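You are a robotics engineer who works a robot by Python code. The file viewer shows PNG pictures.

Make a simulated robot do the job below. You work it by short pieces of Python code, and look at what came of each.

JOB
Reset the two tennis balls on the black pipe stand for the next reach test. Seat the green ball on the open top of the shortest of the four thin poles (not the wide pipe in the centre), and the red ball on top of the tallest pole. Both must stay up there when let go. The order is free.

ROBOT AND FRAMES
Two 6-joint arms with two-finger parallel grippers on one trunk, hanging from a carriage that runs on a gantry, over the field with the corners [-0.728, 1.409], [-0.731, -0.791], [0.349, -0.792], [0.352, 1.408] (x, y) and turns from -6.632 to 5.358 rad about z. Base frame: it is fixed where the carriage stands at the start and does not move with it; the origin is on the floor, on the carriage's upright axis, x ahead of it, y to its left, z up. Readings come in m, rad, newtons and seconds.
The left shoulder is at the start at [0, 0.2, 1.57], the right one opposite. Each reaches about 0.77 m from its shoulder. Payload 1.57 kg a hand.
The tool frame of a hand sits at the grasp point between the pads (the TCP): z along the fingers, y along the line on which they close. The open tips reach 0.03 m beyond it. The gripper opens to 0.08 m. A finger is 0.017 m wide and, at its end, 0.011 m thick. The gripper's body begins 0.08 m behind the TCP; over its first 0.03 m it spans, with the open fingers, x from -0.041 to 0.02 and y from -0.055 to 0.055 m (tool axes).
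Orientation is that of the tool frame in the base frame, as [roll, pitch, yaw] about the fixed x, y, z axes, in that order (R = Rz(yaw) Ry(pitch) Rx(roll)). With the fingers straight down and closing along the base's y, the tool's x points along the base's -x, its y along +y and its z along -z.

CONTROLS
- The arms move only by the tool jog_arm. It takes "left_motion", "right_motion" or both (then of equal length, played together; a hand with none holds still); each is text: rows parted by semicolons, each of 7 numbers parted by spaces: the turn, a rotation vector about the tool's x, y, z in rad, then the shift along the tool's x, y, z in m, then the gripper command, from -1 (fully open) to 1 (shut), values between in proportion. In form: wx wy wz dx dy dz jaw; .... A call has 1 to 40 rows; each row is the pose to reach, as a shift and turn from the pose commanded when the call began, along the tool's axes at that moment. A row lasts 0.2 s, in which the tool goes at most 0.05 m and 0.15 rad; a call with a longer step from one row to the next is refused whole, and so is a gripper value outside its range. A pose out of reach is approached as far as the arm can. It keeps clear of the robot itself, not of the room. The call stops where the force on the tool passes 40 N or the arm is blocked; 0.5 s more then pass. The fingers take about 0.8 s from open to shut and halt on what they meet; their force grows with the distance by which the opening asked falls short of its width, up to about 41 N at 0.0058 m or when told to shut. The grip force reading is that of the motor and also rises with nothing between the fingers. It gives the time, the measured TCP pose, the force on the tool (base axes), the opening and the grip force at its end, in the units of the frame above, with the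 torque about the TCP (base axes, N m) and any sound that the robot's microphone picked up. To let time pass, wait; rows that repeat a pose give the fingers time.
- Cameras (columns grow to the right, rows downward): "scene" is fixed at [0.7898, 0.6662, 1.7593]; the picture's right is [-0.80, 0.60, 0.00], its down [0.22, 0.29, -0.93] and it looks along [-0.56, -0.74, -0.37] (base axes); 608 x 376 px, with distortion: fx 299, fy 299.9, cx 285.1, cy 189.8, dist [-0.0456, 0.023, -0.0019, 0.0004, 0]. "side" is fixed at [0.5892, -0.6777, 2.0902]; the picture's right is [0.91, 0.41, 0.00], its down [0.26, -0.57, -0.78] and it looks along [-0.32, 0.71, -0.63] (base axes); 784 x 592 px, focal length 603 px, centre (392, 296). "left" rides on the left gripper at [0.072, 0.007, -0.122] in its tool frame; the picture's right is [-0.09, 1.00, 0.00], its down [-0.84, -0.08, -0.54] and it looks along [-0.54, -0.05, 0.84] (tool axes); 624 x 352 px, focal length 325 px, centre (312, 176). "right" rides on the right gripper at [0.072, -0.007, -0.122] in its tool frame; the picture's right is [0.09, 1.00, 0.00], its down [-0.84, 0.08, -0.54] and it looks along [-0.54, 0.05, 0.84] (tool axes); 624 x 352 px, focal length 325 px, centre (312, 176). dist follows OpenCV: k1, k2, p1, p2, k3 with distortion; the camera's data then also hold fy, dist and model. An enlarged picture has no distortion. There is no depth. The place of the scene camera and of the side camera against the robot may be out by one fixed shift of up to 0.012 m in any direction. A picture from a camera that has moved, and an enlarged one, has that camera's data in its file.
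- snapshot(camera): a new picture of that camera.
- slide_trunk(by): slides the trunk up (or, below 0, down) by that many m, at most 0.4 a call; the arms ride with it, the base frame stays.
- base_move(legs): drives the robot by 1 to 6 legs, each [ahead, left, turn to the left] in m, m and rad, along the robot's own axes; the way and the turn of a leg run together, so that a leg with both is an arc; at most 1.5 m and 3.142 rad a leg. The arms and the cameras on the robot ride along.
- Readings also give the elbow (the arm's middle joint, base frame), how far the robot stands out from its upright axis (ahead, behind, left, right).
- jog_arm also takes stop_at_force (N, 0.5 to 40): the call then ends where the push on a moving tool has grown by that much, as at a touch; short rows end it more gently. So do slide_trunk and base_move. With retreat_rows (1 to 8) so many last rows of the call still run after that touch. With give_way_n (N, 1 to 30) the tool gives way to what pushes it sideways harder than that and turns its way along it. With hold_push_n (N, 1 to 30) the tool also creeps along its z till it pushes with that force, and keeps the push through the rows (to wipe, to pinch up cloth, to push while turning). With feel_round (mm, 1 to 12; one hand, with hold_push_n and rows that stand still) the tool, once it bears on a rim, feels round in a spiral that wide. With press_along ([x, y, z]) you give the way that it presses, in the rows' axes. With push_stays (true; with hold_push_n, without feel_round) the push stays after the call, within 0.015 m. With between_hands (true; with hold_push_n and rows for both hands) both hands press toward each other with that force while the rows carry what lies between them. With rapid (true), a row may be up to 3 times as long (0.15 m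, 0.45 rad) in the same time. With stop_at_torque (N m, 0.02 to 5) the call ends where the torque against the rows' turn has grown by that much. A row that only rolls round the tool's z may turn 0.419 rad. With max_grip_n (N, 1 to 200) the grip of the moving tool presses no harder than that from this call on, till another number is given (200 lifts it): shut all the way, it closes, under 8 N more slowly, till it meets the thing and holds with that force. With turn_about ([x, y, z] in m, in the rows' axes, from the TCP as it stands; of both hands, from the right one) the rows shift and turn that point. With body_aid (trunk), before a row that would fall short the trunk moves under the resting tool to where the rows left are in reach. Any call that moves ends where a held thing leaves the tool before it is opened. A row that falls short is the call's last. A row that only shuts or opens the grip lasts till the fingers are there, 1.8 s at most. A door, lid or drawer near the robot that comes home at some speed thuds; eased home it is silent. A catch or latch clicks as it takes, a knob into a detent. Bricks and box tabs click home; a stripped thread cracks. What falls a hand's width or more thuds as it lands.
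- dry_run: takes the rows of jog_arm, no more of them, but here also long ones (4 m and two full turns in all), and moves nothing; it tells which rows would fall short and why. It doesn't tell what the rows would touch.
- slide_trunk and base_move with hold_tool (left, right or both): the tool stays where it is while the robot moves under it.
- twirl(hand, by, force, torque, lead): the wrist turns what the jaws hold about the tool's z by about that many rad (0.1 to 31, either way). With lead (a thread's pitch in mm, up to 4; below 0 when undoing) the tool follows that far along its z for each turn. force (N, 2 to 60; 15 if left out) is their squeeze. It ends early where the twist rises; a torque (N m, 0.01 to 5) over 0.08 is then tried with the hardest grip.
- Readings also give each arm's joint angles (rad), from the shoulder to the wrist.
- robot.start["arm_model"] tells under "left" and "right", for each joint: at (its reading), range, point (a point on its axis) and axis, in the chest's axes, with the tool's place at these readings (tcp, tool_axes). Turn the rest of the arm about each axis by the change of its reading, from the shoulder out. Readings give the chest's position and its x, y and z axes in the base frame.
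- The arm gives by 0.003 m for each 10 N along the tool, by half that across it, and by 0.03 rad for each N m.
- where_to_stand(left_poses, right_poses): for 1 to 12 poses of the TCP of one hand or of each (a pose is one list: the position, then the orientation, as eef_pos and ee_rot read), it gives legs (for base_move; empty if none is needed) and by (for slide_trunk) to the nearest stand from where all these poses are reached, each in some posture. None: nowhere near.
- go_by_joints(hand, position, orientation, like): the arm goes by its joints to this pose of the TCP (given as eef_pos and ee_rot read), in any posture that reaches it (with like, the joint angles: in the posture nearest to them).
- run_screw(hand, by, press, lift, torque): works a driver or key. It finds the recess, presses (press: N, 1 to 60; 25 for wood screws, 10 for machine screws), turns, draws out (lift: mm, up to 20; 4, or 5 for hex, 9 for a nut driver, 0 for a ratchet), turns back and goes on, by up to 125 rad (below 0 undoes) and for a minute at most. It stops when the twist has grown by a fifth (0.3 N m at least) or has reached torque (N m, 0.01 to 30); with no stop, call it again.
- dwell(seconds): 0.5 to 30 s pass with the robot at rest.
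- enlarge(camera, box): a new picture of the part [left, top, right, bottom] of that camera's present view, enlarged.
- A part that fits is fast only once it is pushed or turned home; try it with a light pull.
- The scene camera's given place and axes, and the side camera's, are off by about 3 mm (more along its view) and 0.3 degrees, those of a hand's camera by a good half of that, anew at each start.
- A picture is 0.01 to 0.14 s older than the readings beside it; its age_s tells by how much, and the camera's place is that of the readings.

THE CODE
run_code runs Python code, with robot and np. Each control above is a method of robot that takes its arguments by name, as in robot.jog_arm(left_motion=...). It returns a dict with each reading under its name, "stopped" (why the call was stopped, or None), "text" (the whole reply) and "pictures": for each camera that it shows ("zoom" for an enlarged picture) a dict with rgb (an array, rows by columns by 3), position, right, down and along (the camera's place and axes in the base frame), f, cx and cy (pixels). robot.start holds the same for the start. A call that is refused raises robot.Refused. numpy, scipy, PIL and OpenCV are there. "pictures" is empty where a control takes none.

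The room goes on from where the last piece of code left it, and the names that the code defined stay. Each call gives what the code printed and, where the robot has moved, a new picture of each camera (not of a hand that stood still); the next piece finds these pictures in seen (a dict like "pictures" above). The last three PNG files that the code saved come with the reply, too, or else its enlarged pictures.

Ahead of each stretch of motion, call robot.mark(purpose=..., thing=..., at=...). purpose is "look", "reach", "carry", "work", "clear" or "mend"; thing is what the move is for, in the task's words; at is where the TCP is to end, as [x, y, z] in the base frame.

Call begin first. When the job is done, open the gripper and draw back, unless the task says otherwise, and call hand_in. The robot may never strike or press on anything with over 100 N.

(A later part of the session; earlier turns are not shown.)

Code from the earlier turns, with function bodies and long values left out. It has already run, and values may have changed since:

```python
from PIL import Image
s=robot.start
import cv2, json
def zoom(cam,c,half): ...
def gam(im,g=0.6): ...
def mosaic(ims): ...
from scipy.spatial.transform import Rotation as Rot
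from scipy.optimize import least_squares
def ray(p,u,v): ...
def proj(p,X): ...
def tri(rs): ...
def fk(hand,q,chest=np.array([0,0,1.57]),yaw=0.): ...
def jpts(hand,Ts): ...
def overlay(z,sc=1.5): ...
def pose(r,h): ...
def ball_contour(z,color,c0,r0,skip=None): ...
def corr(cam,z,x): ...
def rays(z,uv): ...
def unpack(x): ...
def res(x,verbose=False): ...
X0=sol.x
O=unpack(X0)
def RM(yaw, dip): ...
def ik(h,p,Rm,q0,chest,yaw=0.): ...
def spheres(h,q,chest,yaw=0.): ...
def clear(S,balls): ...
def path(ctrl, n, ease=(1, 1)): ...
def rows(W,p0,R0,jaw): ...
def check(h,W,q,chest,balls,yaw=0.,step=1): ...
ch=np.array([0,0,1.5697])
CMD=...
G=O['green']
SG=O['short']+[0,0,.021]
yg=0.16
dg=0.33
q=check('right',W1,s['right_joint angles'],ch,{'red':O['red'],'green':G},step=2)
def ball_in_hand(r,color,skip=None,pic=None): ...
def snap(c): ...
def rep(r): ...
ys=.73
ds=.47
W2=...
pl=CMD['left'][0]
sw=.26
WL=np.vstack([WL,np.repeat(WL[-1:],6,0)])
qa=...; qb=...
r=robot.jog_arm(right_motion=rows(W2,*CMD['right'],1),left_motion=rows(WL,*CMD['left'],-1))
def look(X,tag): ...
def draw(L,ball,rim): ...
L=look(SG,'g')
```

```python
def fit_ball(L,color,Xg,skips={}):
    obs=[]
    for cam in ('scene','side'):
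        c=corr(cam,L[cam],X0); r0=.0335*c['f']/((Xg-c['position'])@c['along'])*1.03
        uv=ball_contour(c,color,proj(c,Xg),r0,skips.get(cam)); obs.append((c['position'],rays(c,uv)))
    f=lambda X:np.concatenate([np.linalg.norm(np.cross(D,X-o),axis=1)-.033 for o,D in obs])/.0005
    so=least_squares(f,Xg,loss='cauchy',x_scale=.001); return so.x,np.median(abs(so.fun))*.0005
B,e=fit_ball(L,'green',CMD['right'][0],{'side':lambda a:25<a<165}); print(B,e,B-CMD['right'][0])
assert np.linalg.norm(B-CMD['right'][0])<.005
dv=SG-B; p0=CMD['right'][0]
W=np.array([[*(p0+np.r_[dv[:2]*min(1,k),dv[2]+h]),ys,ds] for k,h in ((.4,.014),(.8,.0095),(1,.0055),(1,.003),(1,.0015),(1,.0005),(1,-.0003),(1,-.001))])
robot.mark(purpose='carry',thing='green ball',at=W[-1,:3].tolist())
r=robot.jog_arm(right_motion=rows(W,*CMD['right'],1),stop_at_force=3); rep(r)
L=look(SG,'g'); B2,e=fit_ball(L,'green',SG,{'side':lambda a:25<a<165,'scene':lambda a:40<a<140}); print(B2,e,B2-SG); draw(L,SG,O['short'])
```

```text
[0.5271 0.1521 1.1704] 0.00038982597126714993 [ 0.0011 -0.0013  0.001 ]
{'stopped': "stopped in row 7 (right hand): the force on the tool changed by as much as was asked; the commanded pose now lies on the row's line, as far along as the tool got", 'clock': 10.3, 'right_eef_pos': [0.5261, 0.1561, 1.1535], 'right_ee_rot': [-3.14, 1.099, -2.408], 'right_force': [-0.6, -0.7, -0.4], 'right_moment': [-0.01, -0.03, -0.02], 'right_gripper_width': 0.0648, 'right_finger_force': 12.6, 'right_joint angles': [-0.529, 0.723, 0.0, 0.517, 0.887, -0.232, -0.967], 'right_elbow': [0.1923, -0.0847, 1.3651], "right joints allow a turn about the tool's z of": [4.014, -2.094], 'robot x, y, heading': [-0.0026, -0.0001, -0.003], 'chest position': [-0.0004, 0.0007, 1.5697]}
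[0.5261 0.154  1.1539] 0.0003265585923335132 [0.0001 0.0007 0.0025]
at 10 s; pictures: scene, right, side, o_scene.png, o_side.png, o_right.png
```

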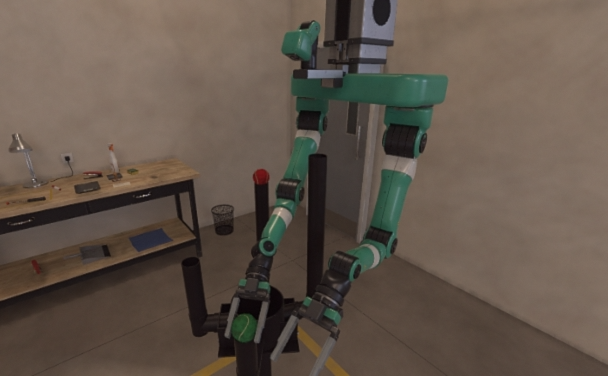

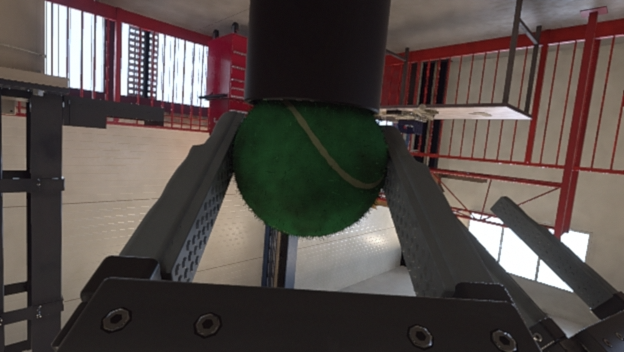

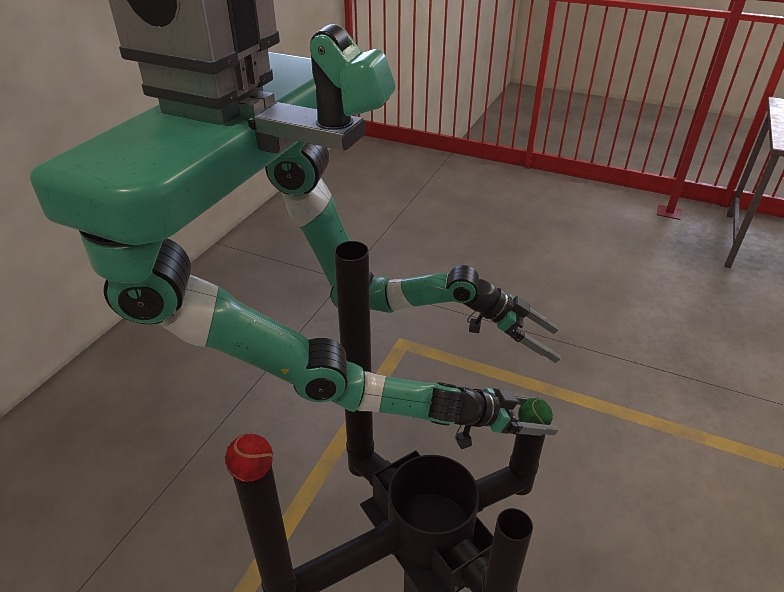

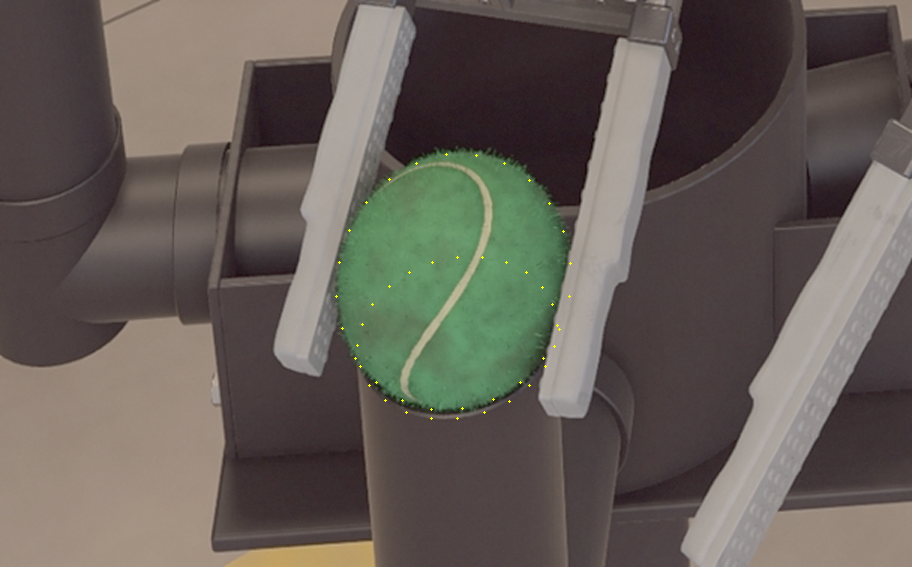

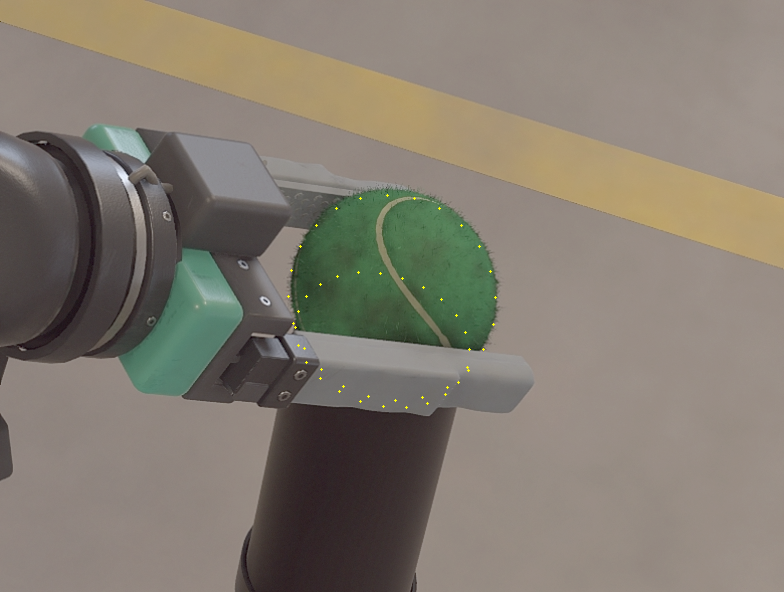

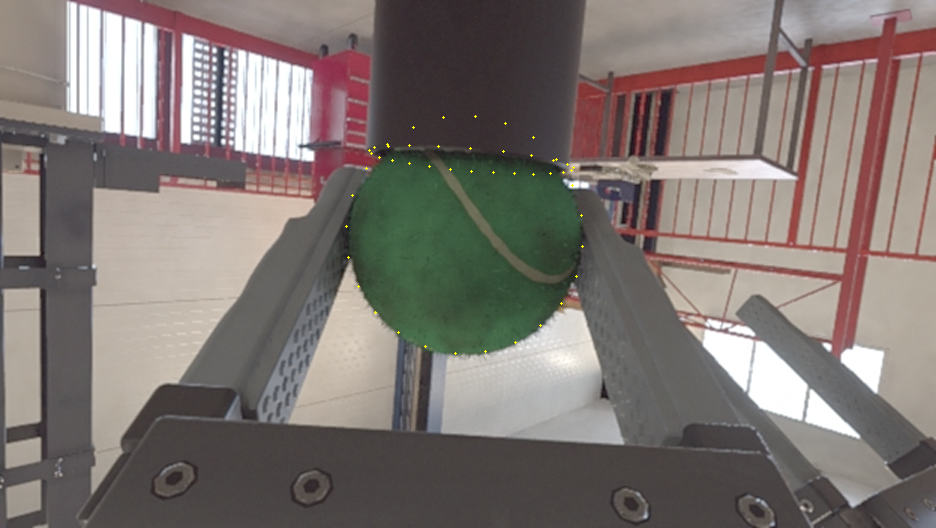

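```python
pf=fk('right',r['right_joint angles'],np.array(r['chest position']))[0][:3,3]; print(pf)
p0=np.r_[W[-1,:2],pf[2]-.0014]; print(p0)
CMD['right']=(p0,RM(ys,ds)); ax=RM(ys,ds)[:,2]
TR=np.array([.52,-.115,1.37]); yt=.16; dt=.1
W3=path([[*p0,ys,ds],[*(p0-ax*.03+[0,0,.012]),ys,ds],[*(p0-ax*.07+[0,0,.04]),ys,ds-.04],[.485,.045,1.3,.55,.26],[.51,-.06,1.36,.28,.13],[*TR,yt,dt]],15)
q3=check('right',W3,r['right_joint angles'],ch,{'red':O['red'],'green':SG})
for bx in np.arange(0,-.45,-.04):
    print(round(bx,2),clear(spheres('right',q3,ch+[bx,0,0]),{'red':O['red'],'green':SG}),clear(spheres('left',r['left_joint angles'],ch+[bx,0,0]),{'green':SG}))
```

```text
[0.5262 0.1554 1.1546]
[0.5249 0.1546 1.1532]
0 [0.522 0.152 1.157 0.73  0.47 ] [-0.53  0.66  0.65  0.7  -0.28 -0.77] e0.0000 m0.61 (0.04, 'fore0', 'tall') (0.006, 'finger', 'green')
1 [0.514 0.145 1.168 0.73  0.468] [-0.52  0.57  0.87  0.5  -0.39 -0.56] e0.0000 m0.57 (0.044, 'fore0', 'tall') (0.006, 'finger', 'green')
2 [0.502 0.133 1.186 0.727 0.458] [-0.51  0.48  1.11  0.39 -0.52 -0.44] e0.0000 m0.44 (0.048, 'fore', 'tall') (0.013, 'finger', 'green')
3 [0.491 0.118 1.21  0.716 0.434] [-0.5   0.39  1.33  0.34 -0.62 -0.37] e0.0000 m0.34 (0.052, 'fore', 'tall') (0.03, 'finger', 'green')
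4 [0.484 0.1   1.236 0.685 0.394] [-0.48  0.33  1.51  0.3  -0.69 -0.32] e0.0000 m0.27 (0.058, 'fore', 'tall') (0.052, 'finger', 'green')
5 [0.483 0.078 1.261 0.636 0.346] [-0.45  0.28  1.64  0.26 -0.72 -0.26] e0.0000 m0.24 (0.065, 'fore', 'tall') (0.075, 'finger', 'green')
6 [0.486 0.055 1.283 0.576 0.299] [-0.42  0.25  1.74  0.22 -0.73 -0.21] e0.0000 m0.23 (0.071, 'fore0', 'redpole') (0.099, 'finger', 'green')
7 [0.49  0.03  1.303 0.512 0.255] [-0.39  0.22  1.82  0.18 -0.74 -0.16] e0.0000 m0.22 (0.067, 'fore0', 'redpole') (0.122, 'finger', 'greenpole')
8 [0.496 0.004 1.321 0.444 0.216] [-0.35  0.21  1.88  0.13 -0.74 -0.12] e0.0000 m0.22 (0.063, 'fore0', 'redpole') (0.118, 'finger', 'greenpole')
9 [ 0.501 -0.024  1.336  0.375  0.181] [-0.31  0.2   1.93  0.09 -0.75 -0.08] e0.0000 m0.21 (0.057, 'fore0', 'redpole') (0.121, 'finger', 'greenpole')
10 [ 0.507 -0.051  1.35   0.307  0.15 ] [-0.27  0.2   1.97  0.06 -0.75 -0.05] e0.0000 m0.21 (0.051, 'fore0', 'redpole') (0.13, 'finger', 'greenpole')
11 [ 0.513 -0.077  1.36   0.247  0.127] [-0.23  0.2   1.99  0.03 -0.74 -0.02] e0.0000 m0.22 (0.045, 'fore0', 'redpole') (0.141, 'finger', 'greenpole')
12 [ 0.517 -0.097  1.366  0.2    0.111] [-0.19  0.2   2.    0.01 -0.74 -0.01] e0.0000 m0.22 (0.04, 'fore0', 'redpole') (0.147, 'finger', 'greenpole')
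13 [ 0.519 -0.11   1.369  0.17   0.103] [-0.17  0.2   2.   -0.   -0.74  0.  ] e0.0000 m0.22 (0.036, 'fore0', 'redpole') (0.15, 'finger', 'greenpole')
14 [ 0.52  -0.115  1.37   0.16   0.1  ] [-0.16  0.2   2.   -0.   -0.74  0.  ] e0.0000 m0.22 (0.035, 'fore0', 'redpole') (0.152, 'finger', 'greenpole')
0.0 ((0.035, 'fore0', 'redpole'), (0.152, 'finger', 'greenpole')) ((0.123, 'fore0', 'tall'), (0.099, 'finger', 'green'))
-0.04 ((0.045, 'fore', 'red'), (0.154, 'finger', 'greenpole')) ((0.137, 'fore0', 'tall'), (0.103, 'finger', 'green'))
-0.08 ((0.048, 'fore', 'red'), (0.163, 'finger', 'greenpole')) ((0.151, 'fore', 'tall'), (0.118, 'finger', 'green'))
-0.12 ((0.054, 'fore', 'red'), (0.134, 'finger', 'red')) ((0.161, 'fore', 'tall'), (0.14, 'finger', 'green'))
-0.16 ((0.062, 'wrist', 'red'), (0.104, 'finger', 'red')) ((0.171, 'fore', 'tall'), (0.167, 'finger', 'green'))
-0.2 ((0.059, 'body2', 'red'), (0.079, 'finger', 'red')) ((0.178, 'body2', 'tall'), (0.194, 'finger', 'tall'))
-0.24 ((0.052, 'body2', 'red'), (0.064, 'finger', 'red')) ((0.174, 'body2', 'tall'), (0.187, 'finger', 'tall'))
-0.28 ((0.058, 'body2', 'red'), (0.063, 'finger', 'red')) ((0.177, 'body2', 'tall'), (0.188, 'finger', 'tall'))
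-0.32 ((0.076, 'body2', 'red'), (0.069, 'finger', 'red')) ((0.187, 'body2', 'tall'), (0.196, 'finger', 'tall'))
-0.36 ((0.102, 'body2', 'red'), (0.07, 'finger', 'tall')) ((0.203, 'body2', 'tall'), (0.206, 'finger', 'tall'))
-0.4 ((0.132, 'body2', 'red'), (0.083, 'finger', 'red')) ((0.223, 'body2', 'tall'), (0.216, 'finger', 'tall'))
-0.44 ((0.166, 'body2', 'red'), (0.1, 'finger', 'red')) ((0.247, 'body2', 'tall'), (0.229, 'finger', 'tall'))
at 10 s; pictures: none, as the robot has not moved
```

```python
robot.mark(purpose='clear',thing='green ball',at=TR.tolist())
r=robot.jog_arm(right_motion='0 0 0 0 0 0 -1; '+rows(W3,*CMD['right'],-1)); print(r['text'])
CMD['right']=(W3[-1,:3].copy(),RM(*W3[-1,3:]))
print(CMD['right'][0],fk('right',r['right_joint angles'],np.array(r['chest position']))[0][:3,3])
L=look(SG,'g'); B2,e=fit_ball(L,'green',SG,{'side':lambda a:55<a<155,'scene':lambda a:40<a<140}); print(B2,e,B2-SG); L.pop('right'); draw(L,SG,O['short'])
```

```text
clock: 14.2
left_eef_pos: [0.5004, 0.3322, 1.201]
left_ee_rot: [3.139, 0.996, -2.884]
left_force: [0.5, -0.8, -1.1]
left_moment: [0.0, 0.01, -0.01]
left_gripper_width: 0.08
left_finger_force: 0.0
left_joint angles: [0.258, 0.208, 0.0, 1.688, -0.003, -0.901, 0.003]
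left_elbow: [0.093, 0.2259, 1.28]
right_eef_pos: [0.5206, -0.1162, 1.3709]
right_ee_rot: [-3.136, 1.471, -2.972]
right_force: [-0.3, 0.4, -0.3]
right_moment: [0.01, -0.03, 0.0]
right_gripper_width: 0.0797
right_finger_force: 0.1
right_joint angles: [-0.157, 0.206, 0.0, 2.002, 0.01, -0.735, -0.01]
right_elbow: [0.0916, -0.1843, 1.2805]
right joints allow a turn about the tool's z of: [2.967, -2.967]
trunk travel left (down, up): [-0.569, 0.067]
robot x, y, heading: [-0.0026, -0.0001, -0.003]
stands out: [0.559, 0.094, 0.39, 0.272]
chest position: [-0.0004, 0.0007, 1.5698]
chest axes: [[1.0, 0.0, 0.0], [0.0, 1.0, 0.0], [0.0, 0.0, 1.0]]
[ 0.52  -0.115  1.37 ] [ 0.5203 -0.1149  1.3712]
[0.5259 0.1524 1.152 ] 0.0002671378716444899 [-0.0001 -0.0009  0.0006]
at 14 s; pictures: scene, right, side, o_scene.png, o_side.png
```

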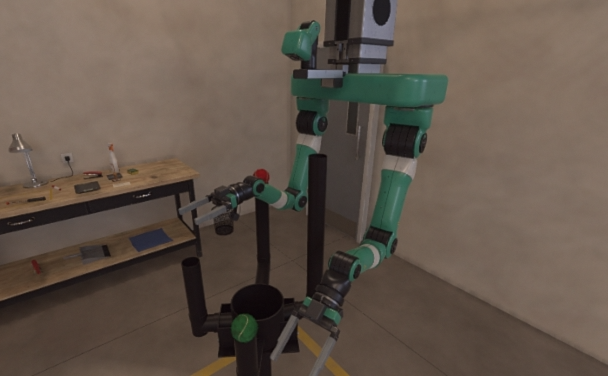

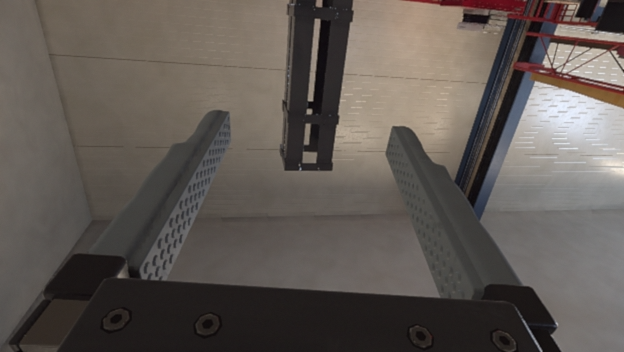

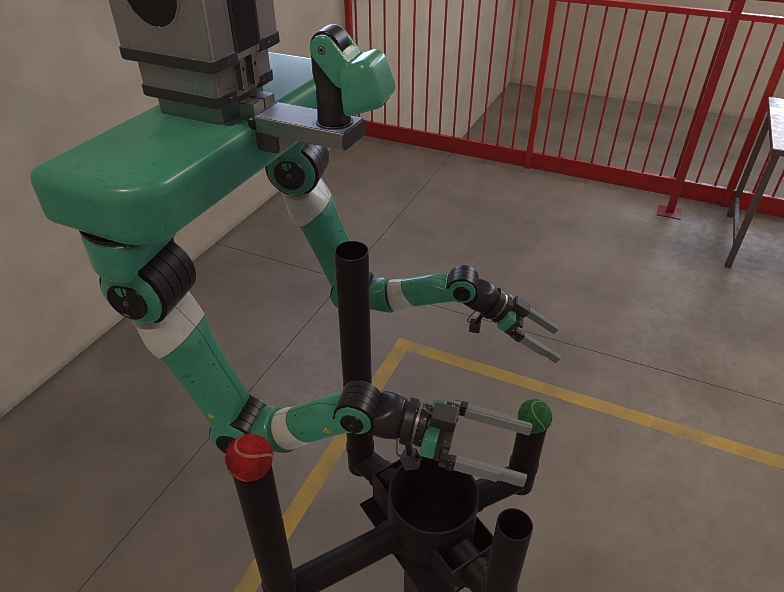

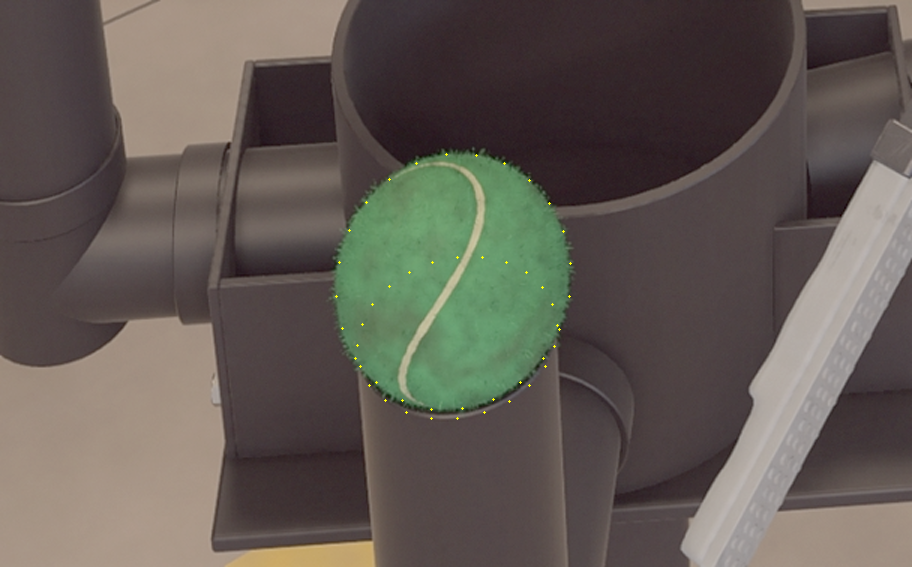

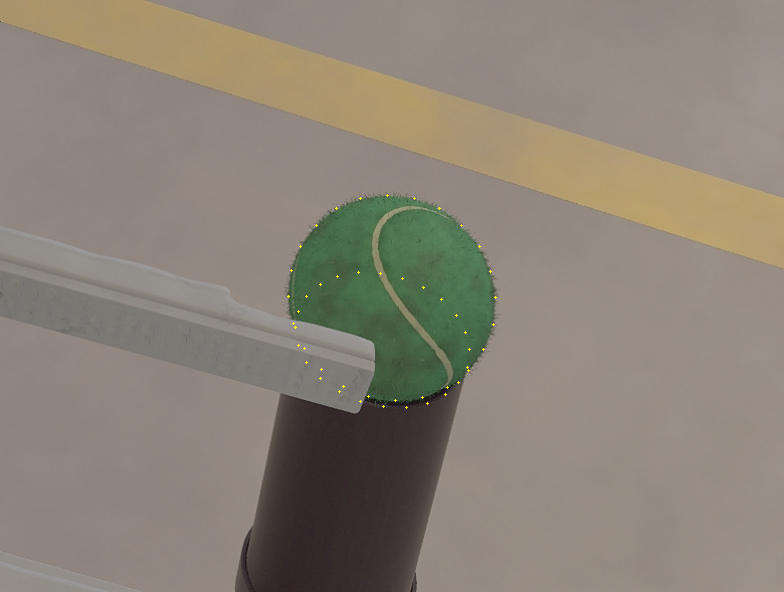

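```python
Rd=O['red']
robot.mark(purpose='reach',thing='red ball',at=Rd.tolist())
r=robot.base_move(legs=[[-0.46,0,0]]); print(r['text'])
chn=np.array(r['chest position']); ca=np.array(r['chest axes']); cy=np.arctan2(ca[0,1],ca[0,0]); print(chn,cy)
T=fk('right',r['right_joint angles'],chn,cy)[0]; print(T[:3,3],Rot.from_matrix(T[:3,:3]).as_euler('xyz'))
```

```text
clock: 17.1
left_eef_pos: [0.0407, 0.3287, 1.2013]
left_ee_rot: [3.14, 0.998, -2.89]
left_force: [-0.2, 0.1, -1.2]
left_moment: [0.0, -0.01, -0.02]
left_gripper_width: 0.08
left_finger_force: 0.1
left_joint angles: [0.258, 0.208, 0.0, 1.688, -0.003, -0.901, 0.003]
left_elbow: [-0.3673, 0.2258, 1.2801]
right_eef_pos: [0.0593, -0.1172, 1.3707]
right_ee_rot: [-3.137, 1.474, -2.979]
right_force: [0.3, -1.1, 1.0]
right_moment: [0.0, -0.01, 0.0]
right_gripper_width: 0.0797
right_finger_force: 0.0
right_joint angles: [-0.157, 0.206, 0.0, 2.0, 0.009, -0.735, -0.009]
right_elbow: [-0.3691, -0.1872, 1.2786]
trunk travel left (down, up): [-0.569, 0.067]
robot x, y, heading: [-0.4626, 0.0034, -0.009]
stands out: [0.559, 0.094, 0.39, 0.272]
chest position: [-0.4611, 0.0018, 1.5694]
chest axes: [[1.0, -0.0065, 0.0], [0.0065, 1.0, 0.0], [0.0, 0.0, 1.0]]
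[-0.4611  0.0018  1.5694] -0.0064999084606538445
[ 0.0591 -0.1173  1.3699] [-3.1259  1.471  -2.9692]
at 17 s; pictures: scene, right, left, side
```

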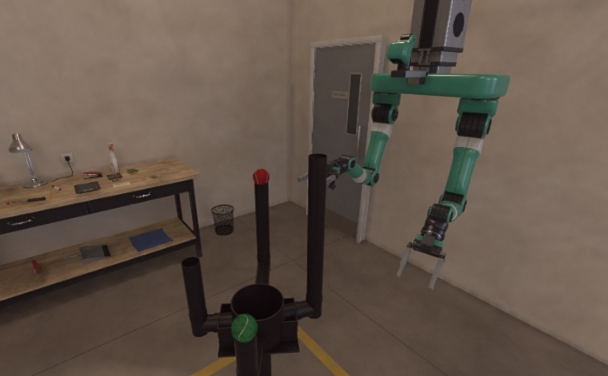

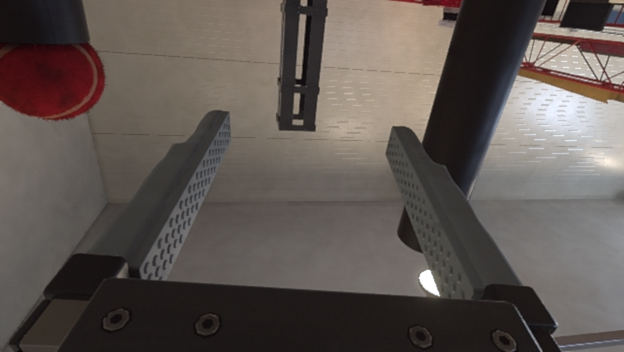

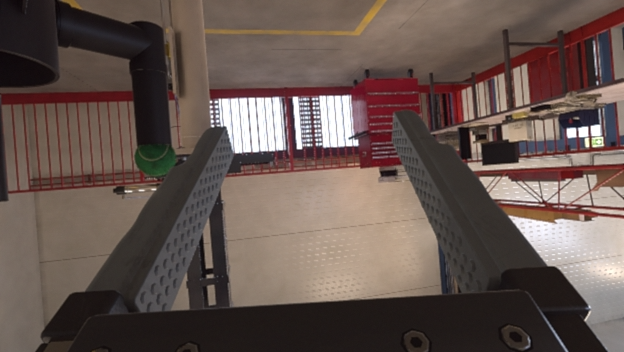

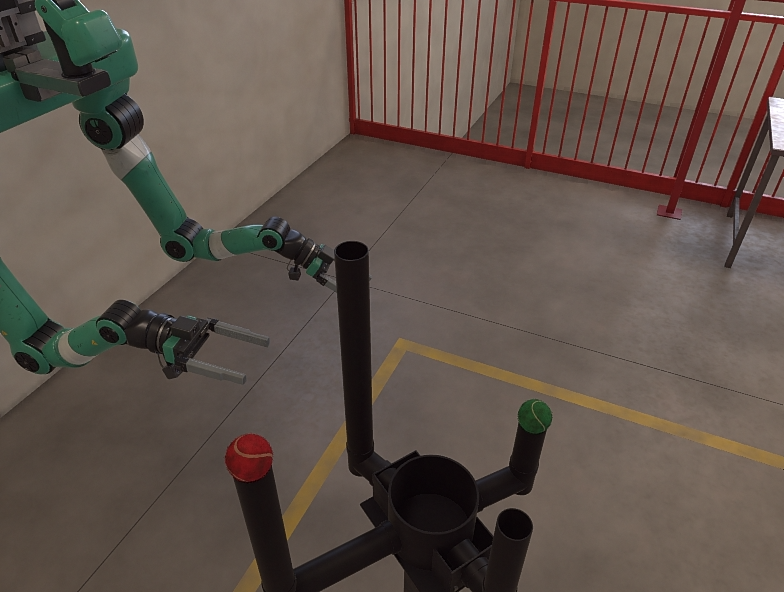

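```python
Rz=Rot.from_euler('z',cy).as_matrix(); sh=np.r_[(chn-[-.0004,.0007,0])[:2],0]
for h in CMD: CMD[h]=(Rz@CMD[h][0]+sh,Rz@CMD[h][1])
print(CMD['right'][0]); ch2=ch+sh
L={'right':snap('right')}; draw(L,Rd,O['tall'])
yr=-.12; dr=.15; ax=RM(yr,dr)[:,2]; p0=CMD['right'][0]
W4=path([[*p0,yt+cy,dt],[.062,-.2,1.374,0,.12],[*(Rd-ax*.115),yr,dr],[*(Rd-ax*.075),yr,dr],[*(Rd-ax*.035),yr,dr],[*Rd,yr,dr]],14)
q4=check('right',W4,r['right_joint angles'],ch2,{'red':Rd},cy)
ST=O['tall']+[0,0,.0215]; yT=.36; dT=-.03
W5=path([[*Rd,yr,dr],[*(Rd+[0,0,.04]),yr,dr],[*(Rd+[0,.015,.11]),yr+.02,.1],[.19,-.15,1.575,.08,0],[*(ST+[0,-.06,.06]),yT-.07,dT],[*(ST+[0,0,.055]),yT,dT],[*(ST+[0,0,.018]),yT,dT]],18)
q5=check('right',W5,q4,ch2,{},cy)
print(robot.dry_run(right_motion=rows(W4,*CMD['right'],-1)+'; '+rows(W5,*CMD['right'],-1))['text'])
```

```text
[ 0.0585 -0.1173  1.37  ]
0 [ 0.059 -0.121  1.37   0.146  0.101] [-0.15  0.2   2.01 -0.   -0.74  0.  ] e0.0000 m0.22 (0.183, 'body2', 'red') (0.107, 'finger', 'red')
1 [ 0.059 -0.132  1.371  0.126  0.104] [-0.13  0.2   2.01 -0.   -0.75  0.  ] e0.0000 m0.21 (0.179, 'body2', 'red') (0.099, 'finger', 'red')
2 [ 0.06  -0.149  1.372  0.095  0.108] [-0.1   0.2   2.02  0.   -0.76 -0.  ] e0.0000 m0.20 (0.174, 'body2', 'red') (0.087, 'finger', 'red')
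3 [ 0.062 -0.17   1.373  0.055  0.114] [-0.06  0.21  2.03  0.   -0.78 -0.  ] e0.0000 m0.18 (0.169, 'body2', 'red') (0.075, 'finger', 'red')
4 [ 0.064 -0.193  1.374  0.013  0.121] [-0.01  0.22  2.03  0.01 -0.79 -0.01] e0.0000 m0.17 (0.164, 'body2', 'red') (0.064, 'finger', 'red')
5 [ 0.067 -0.217  1.376 -0.03   0.129] [ 0.03  0.23  2.02  0.01 -0.81 -0.01] e0.0000 m0.15 (0.159, 'body2', 'red') (0.057, 'finger', 'red')
6 [ 0.073 -0.24   1.378 -0.072  0.138] [ 0.07  0.26  1.99  0.01 -0.82 -0.01] e0.0000 m0.14 (0.153, 'body2', 'red') (0.053, 'finger', 'red')
7 [ 0.085 -0.26   1.379 -0.107  0.147] [ 0.11  0.31  1.94  0.01 -0.82 -0.01] e0.0000 m0.14 (0.139, 'body2', 'red') (0.048, 'finger', 'red')
8 [ 0.108 -0.269  1.376 -0.12   0.15 ] [ 0.12  0.37  1.82  0.01 -0.77 -0.01] e0.0000 m0.19 (0.116, 'body2', 'red') (0.033, 'finger', 'red')
9 [ 0.132 -0.272  1.372 -0.12   0.15 ] [ 0.12  0.44  1.69  0.01 -0.71 -0.01] e0.0000 m0.25 (0.091, 'body2', 'red') (0.016, 'finger', 'red')
10 [ 0.155 -0.275  1.369 -0.12   0.15 ] [ 0.12  0.51  1.56  0.01 -0.64 -0.01] e0.0000 m0.32 (0.069, 'body2', 'red') (0.008, 'finger', 'red')
11 [ 0.172 -0.277  1.366 -0.12   0.15 ] [ 0.12  0.56  1.45  0.01 -0.59 -0.01] e0.0000 m0.37 (0.051, 'body2', 'red') (0.007, 'finger', 'red')
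12 [ 0.183 -0.279  1.365 -0.12   0.15 ] [ 0.12  0.6   1.37  0.01 -0.55 -0.01] e0.0000 m0.41 (0.039, 'body2', 'red') (0.007, 'finger', 'red')
13 [ 0.187 -0.279  1.364 -0.12   0.15 ] [ 0.12  0.61  1.34  0.01 -0.53 -0.01] e0.0000 m0.43 (0.036, 'body2', 'red') (0.007, 'finger', 'red')
0 [ 0.187 -0.279  1.369 -0.12   0.15 ] [ 0.12  0.62  1.36  0.01 -0.55 -0.01] e0.0000 m0.41 (0.05, 'body', 'redpole') (0.023, 'finger', 'redpole')
1 [ 0.187 -0.278  1.382 -0.119  0.148] [ 0.12  0.63  1.39  0.01 -0.59 -0.01] e0.0000 m0.37 (0.057, 'body', 'redpole') (0.034, 'finger', 'redpole')
2 [ 0.187 -0.276  1.403 -0.116  0.142] [ 0.11  0.65  1.43  0.01 -0.66 -0.01] e0.0000 m0.30 (0.069, 'body', 'redpole') (0.052, 'finger', 'redpole')
3 [ 0.187 -0.27   1.43  -0.107  0.129] [ 0.1   0.68  1.48  0.01 -0.72 -0.01] e0.0000 m0.24 (0.087, 'body', 'redpole') (0.076, 'finger', 'redpole')
4 [ 0.187 -0.257  1.459 -0.088  0.108] [ 0.09  0.72  1.53  0.   -0.78 -0.  ] e0.0000 m0.18 (0.107, 'cam', 'redpole') (0.105, 'finger', 'redpole')
5 [ 0.188 -0.238  1.488 -0.059  0.083] [ 0.06  0.75  1.56  0.   -0.83 -0.  ] e0.0000 m0.13 (0.121, 'cam', 'redpole') (0.134, 'finger', 'redpole')
6 [ 0.188 -0.215  1.514 -0.022  0.06 ] [ 0.02  0.79  1.58  0.01 -0.87 -0.  ] e0.0000 m0.09 (0.139, 'cam', 'redpole') (0.16, 'finger', 'redpole')
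7 [ 0.189 -0.188  1.536  0.019  0.038] [-0.02  0.83  1.59  0.01 -0.89 -0.01] e0.0000 m0.07 (0.158, 'cam', 'redpole') (0.146, 'finger', 'tall')
8 [ 0.19  -0.16   1.556  0.065  0.019] [-0.06  0.87  1.59  0.01 -0.9  -0.01] e0.0000 m0.06 (0.149, 'body2', 'tall') (0.121, 'finger', 'tall')
9 [ 0.19  -0.129  1.571  0.113  0.003] [-0.11  0.9   1.57  0.01 -0.9  -0.01] e0.0000 m0.06 (0.133, 'body2', 'tall') (0.097, 'finger', 'tall')
10 [ 0.191 -0.097  1.583  0.164 -0.009] [-0.16  0.94  1.54  0.02 -0.89 -0.01] e0.0000 m0.07 (0.119, 'body2', 'tall') (0.078, 'finger', 'tall')
11 [ 0.191 -0.063  1.591  0.215 -0.018] [-0.21  0.97  1.49  0.02 -0.87 -0.01] e0.0000 m0.09 (0.106, 'body2', 'tall') (0.066, 'finger', 'tall')
12 [ 0.192 -0.03   1.596  0.264 -0.024] [-0.25  1.    1.44  0.02 -0.84 -0.02] e0.0000 m0.12 (0.095, 'body2', 'tall') (0.066, 'finger', 'tall')
13 [ 0.192  0.001  1.598  0.307 -0.028] [-0.3   1.02  1.38  0.02 -0.81 -0.01] e0.0000 m0.15 (0.082, 'body', 'tall') (0.067, 'finger', 'tall')
14 [ 0.192  0.027  1.593  0.34  -0.03 ] [-0.33  1.03  1.33  0.02 -0.76 -0.01] e0.0000 m0.20 (0.069, 'body', 'tall') (0.062, 'finger', 'tall')
15 [ 0.192  0.041  1.578  0.357 -0.03 ] [-0.35  1.01  1.29  0.01 -0.71 -0.01] e0.0000 m0.25 (0.057, 'body', 'tall') (0.05, 'finger', 'tall')
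16 [ 0.192  0.043  1.565  0.36  -0.03 ] [-0.36  0.99  1.29  0.01 -0.67 -0.01] e0.0000 m0.29 (0.05, 'body', 'tall') (0.039, 'finger', 'tall')
17 [ 0.192  0.043  1.561  0.36  -0.03 ] [-0.36  0.98  1.28  0.01 -0.67 -0.01] e0.0000 m0.29 (0.048, 'body', 'tall') (0.036, 'finger', 'tall')
every row is in reach
at 17 s; pictures: scene, side, o_right.png
```

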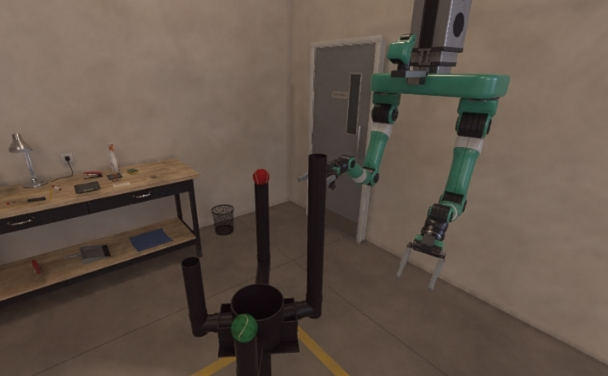

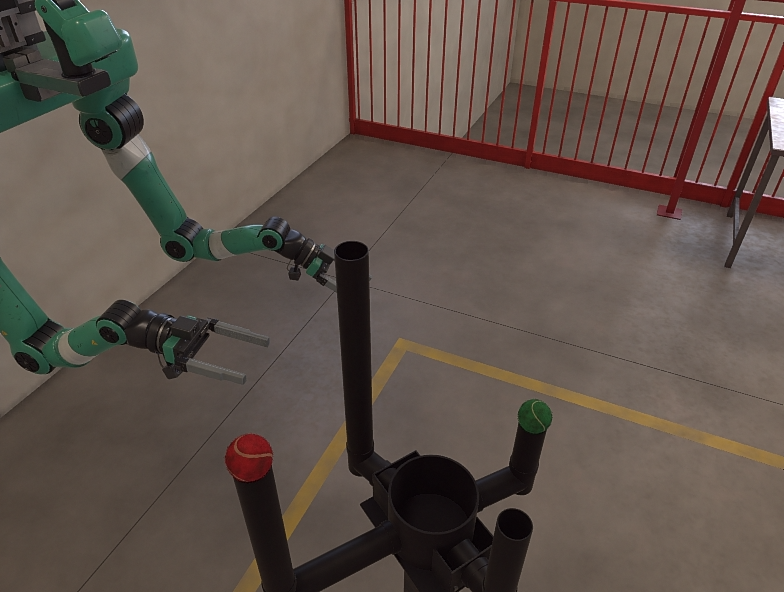

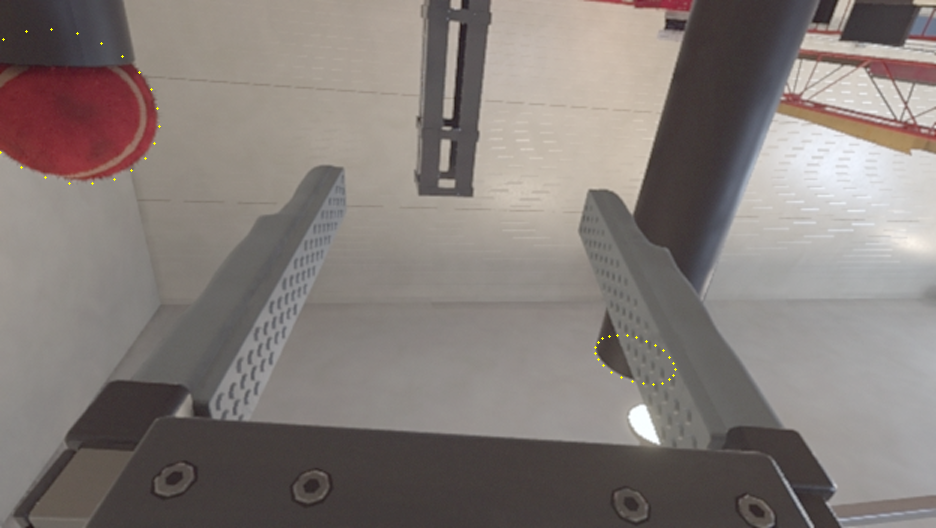

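```python
robot.mark(purpose='reach',thing='red ball',at=Rd.tolist())
r=robot.jog_arm(right_motion=rows(W4,*CMD['right'],-1)); rep(r)
CMD['right']=(W4[-1,:3].copy(),RM(*W4[-1,3:]))
print(ball_in_hand(r,'red',lambda a:200<a<345,snap('right')))
```

```text
{'stopped': None, 'clock': 20.4, 'right_eef_pos': [0.1879, -0.2784, 1.3643], 'right_ee_rot': [3.133, 1.424, 3.013], 'right_force': [0.9, 0.3, -1.0], 'right_moment': [0.0, 0.03, -0.03], 'right_gripper_width': 0.0797, 'right_finger_force': 0.1, 'right_joint angles': [0.119, 0.613, 0.0, 1.339, 0.014, -0.525, -0.012], 'right_elbow': [-0.2648, -0.2221, 1.3387], "right joints allow a turn about the tool's z of": [2.967, -2.967], 'robot x, y, heading': [-0.463, 0.0035, -0.009], 'chest position': [-0.4614, 0.0019, 1.5694]}
(array([ 0.1915, -0.2808,  1.3665]), array([-0.0027, -0.0019,  0.0035]), 44, np.float64(0.3667840742186899))
at 20 s; pictures: scene, right, side
```

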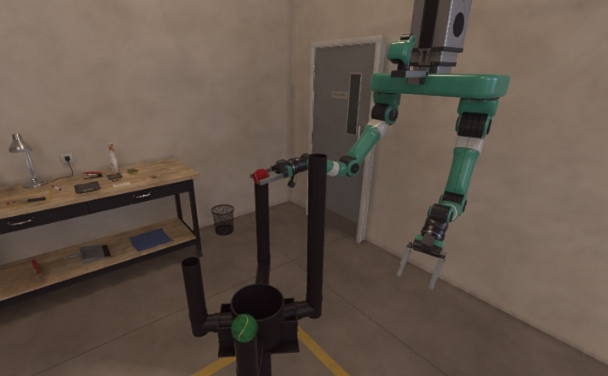

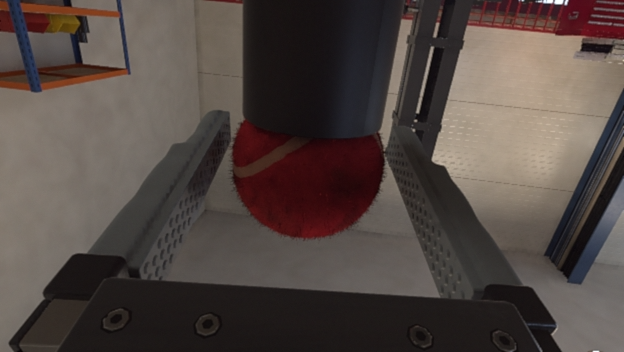

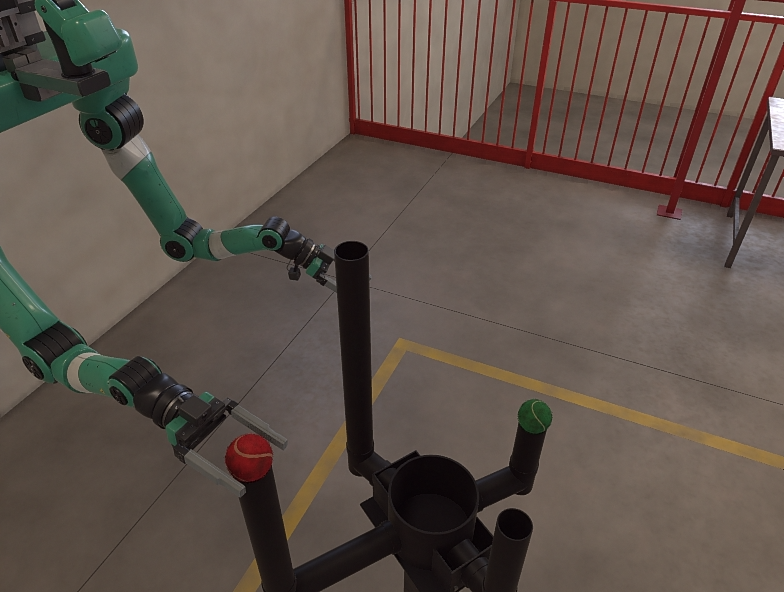

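```python
robot.mark(purpose='reach',thing='red ball',at=Rd.tolist())
r=robot.jog_arm(right_motion='0 0 0 0 0 0 1',max_grip_n=15); rep(r)
assert .061<r['right_gripper_width']<.068 and r['right_finger_force']>8 and not r['stopped']
robot.mark(purpose='carry',thing='red ball',at=ST.tolist())
r=robot.jog_arm(right_motion=rows(W5,*CMD['right'],1)); rep(r)
CMD['right']=(W5[-1,:3].copy(),RM(*W5[-1,3:]))
L=look(ST,'r'); B,e=fit_ball(L,'red',CMD['right'][0]); print(B,e,B-CMD['right'][0]); draw(L,B,O['tall'])
```

```text
{'stopped': None, 'clock': 22.3, 'right_eef_pos': [0.188, -0.2788, 1.3646], 'right_ee_rot': [3.137, 1.426, 3.02], 'right_force': [-2.2, -2.8, 1.9], 'right_mean force': [-0.89, -0.84, 0.88], 'right_moment': [0.03, 0.04, 0.04], 'right_gripper_width': 0.0651, 'right_finger_force': 11.7, 'right_joint angles': [0.12, 0.613, 0.0, 1.337, 0.014, -0.522, -0.012], 'right_elbow': [-0.2643, -0.223, 1.3419], "right joints allow a turn about the tool's z of": [2.967, -2.967], 'robot x, y, heading': [-0.4631, 0.0034, -0.009], 'chest position': [-0.4615, 0.0016, 1.5694]}
{'stopped': None, 'clock': 26.4, 'right_eef_pos': [0.1937, 0.0431, 1.5616], 'right_ee_rot': [-0.019, 1.538, 0.342], 'right_force': [-0.1, 0.5, -0.8], 'right_moment': [-0.01, -0.04, -0.01], 'right_gripper_width': 0.0651, 'right_finger_force': 12.1, 'right_joint angles': [-0.356, 0.988, 0.0, 1.272, 0.023, -0.658, -0.019], 'right_elbow': [-0.2069, -0.1046, 1.4304], "right joints allow a turn about the tool's z of": [2.967, -2.967], 'robot x, y, heading': [-0.463, 0.0035, -0.009], 'chest position': [-0.4615, 0.0019, 1.5694]}
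[0.1933 0.0439 1.5629] 0.00016490365720025352 [0.0014 0.0006 0.0021]
at 26 s; pictures: scene, right, side, o_scene.png, o_side.png, o_right.png
```

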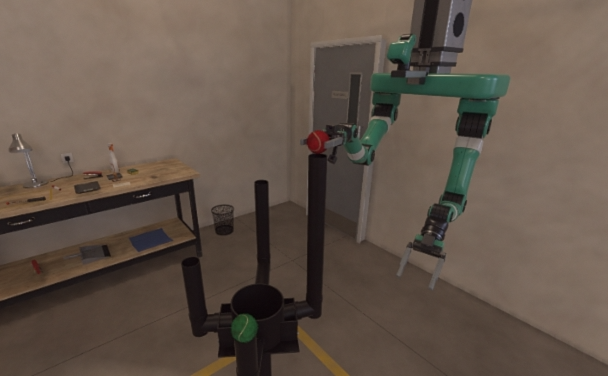

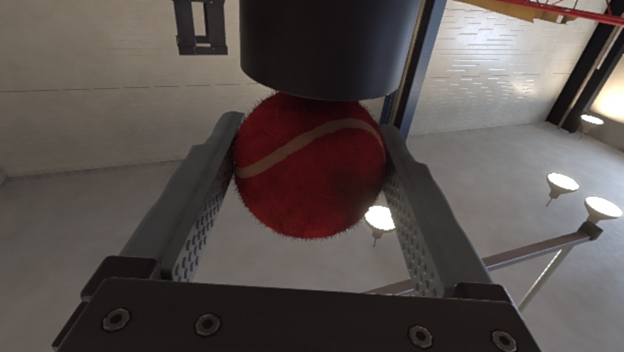

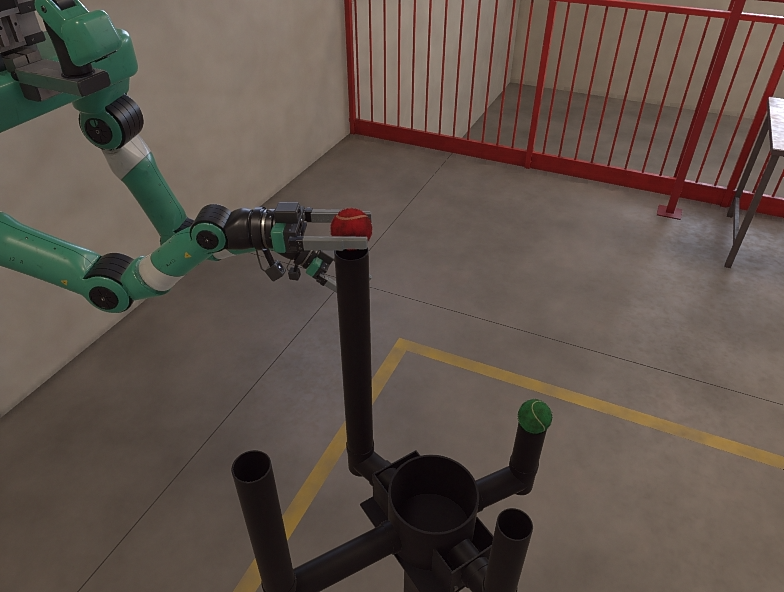

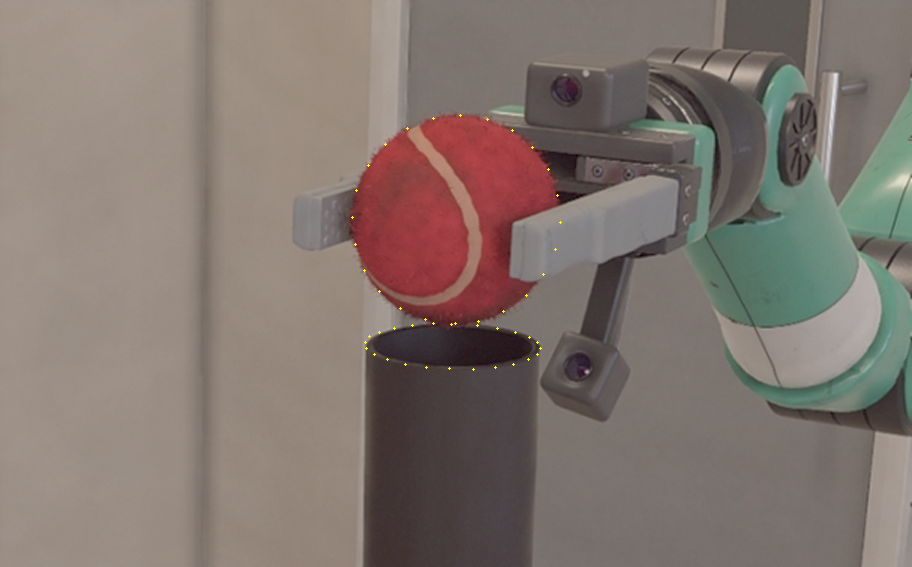

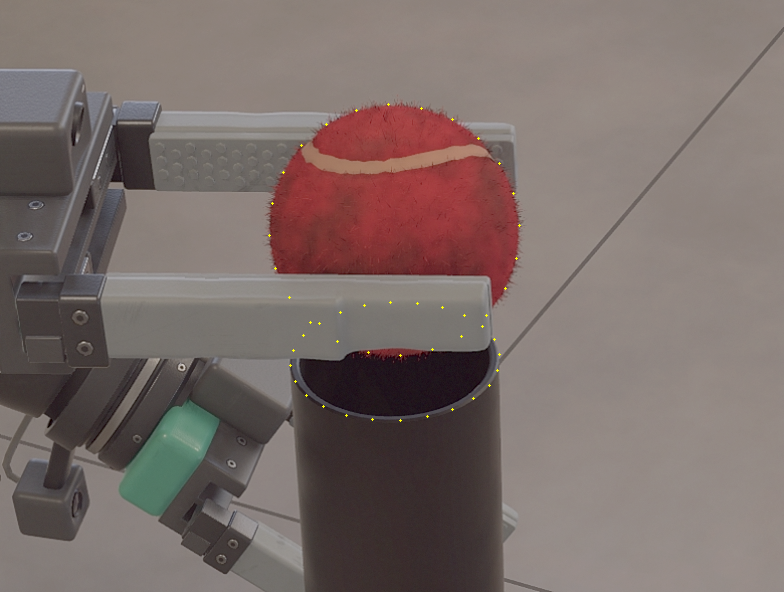

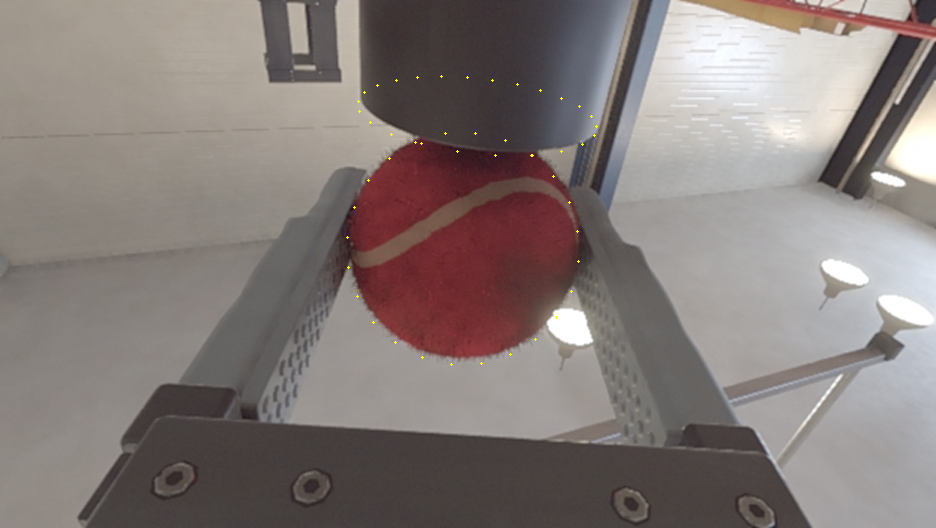

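```python
dv=ST-B; p0=CMD['right'][0]; pf0=fk('right',r['right_joint angles'],ch2,cy)[0][:3,3]
W=np.array([[*(p0+np.r_[dv[:2]*min(1,k),dv[2]+h]),yT,dT] for k,h in ((.4,.0152),(.8,.0103),(1,.006),(1,.0032),(1,.0016),(1,.0006),(1,-.0003),(1,-.001))])
robot.mark(purpose='carry',thing='red ball',at=W[-1,:3].tolist())
r=robot.jog_arm(right_motion=rows(W,*CMD['right'],1),stop_at_force=3); rep(r)
L=look(ST,'r'); B2,e=fit_ball(L,'red',ST,{'side':lambda a:10<a<170,'scene':lambda a:30<a<150}); print(B2,e,B2-ST); draw(L,ST,O['tall'])
pf=fk('right',r['right_joint angles'],ch2,cy)[0][:3,3]; print(pf-pf0)
p0=np.r_[W[-1,:2],p0[2]+(pf-pf0)[2]]; CMD['right']=(p0,RM(yT,dT)); ax=RM(yT,0)[:,2]
W6=path([[*p0,yT,dT],[*(p0-ax*.04),yT,dT],[*(p0-ax*.085+[0,0,-.01]),yT,dT-.03],[*(p0-ax*.135+[0,0,-.05]),yT,dT-.06]],8)
check('right',W6,r['right_joint angles'],ch2,{'red':ST},cy)
```

```text
{'stopped': "stopped in row 8 (right hand): the force on the tool changed by as much as was asked; the commanded pose now lies on the row's line, as far along as the tool got", 'clock': 28.6, 'right_eef_pos': [0.1904, 0.043, 1.5428], 'right_ee_rot': [-0.007, 1.54, 0.353], 'right_force': [1.0, 0.2, 0.0], 'right_moment': [0.02, 0.01, -0.03], 'right_gripper_width': 0.0651, 'right_finger_force': 12.2, 'right_joint angles': [-0.356, 0.942, 0.0, 1.283, 0.023, -0.623, -0.017], 'right_elbow': [-0.2116, -0.104, 1.4195], "right joints allow a turn about the tool's z of": [2.967, -2.967], 'robot x, y, heading': [-0.463, 0.0035, -0.009], 'chest position': [-0.4614, 0.0019, 1.5693]}
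[0.1914 0.0435 1.5427] 0.0001366333140737433 [-0.0006  0.0002 -0.0001]
[-0.0023 -0.001  -0.0195]
0 [ 0.184  0.04   1.541  0.36  -0.03 ] [-0.36  0.92  1.34  0.01 -0.65 -0.01] e0.0000 m0.31 (0.044, 'body2', 'red') (0.007, 'finger', 'red')
1 [ 0.167  0.034  1.54   0.36  -0.033] [-0.36  0.86  1.46  0.01 -0.72 -0.01] e0.0000 m0.24 (0.062, 'body2', 'red') (0.007, 'finger', 'red')
2 [ 0.145  0.026  1.536  0.36  -0.042] [-0.36  0.78  1.61  0.01 -0.77 -0.01] e0.0000 m0.19 (0.086, 'body2', 'red') (0.014, 'finger', 'red')
3 [ 0.123  0.017  1.528  0.36  -0.053] [-0.36  0.7   1.73  0.01 -0.81 -0.01] e0.0000 m0.15 (0.109, 'body2', 'red') (0.029, 'finger', 'red')
4 [ 0.102  0.009  1.518  0.36  -0.066] [-0.36  0.62  1.84  0.01 -0.82 -0.01] e0.0000 m0.14 (0.133, 'body2', 'red') (0.048, 'finger', 'red')
5 [ 0.083  0.002  1.506  0.36  -0.078] [-0.36  0.53  1.93  0.02 -0.82 -0.01] e0.0000 m0.14 (0.155, 'body2', 'red') (0.067, 'finger', 'tall')
6 [ 0.069 -0.003  1.495  0.36  -0.087] [-0.35  0.47  1.99  0.02 -0.8  -0.01] e0.0000 m0.16 (0.171, 'body2', 'red') (0.081, 'finger', 'tall')
7 [ 0.064 -0.005  1.491  0.36  -0.09 ] [-0.35  0.45  2.    0.02 -0.79 -0.01] e0.0000 m0.17 (0.177, 'body2', 'red') (0.085, 'finger', 'tall')
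at 29 s; pictures: scene, right, side, o_scene.png, o_side.png, o_right.png
```

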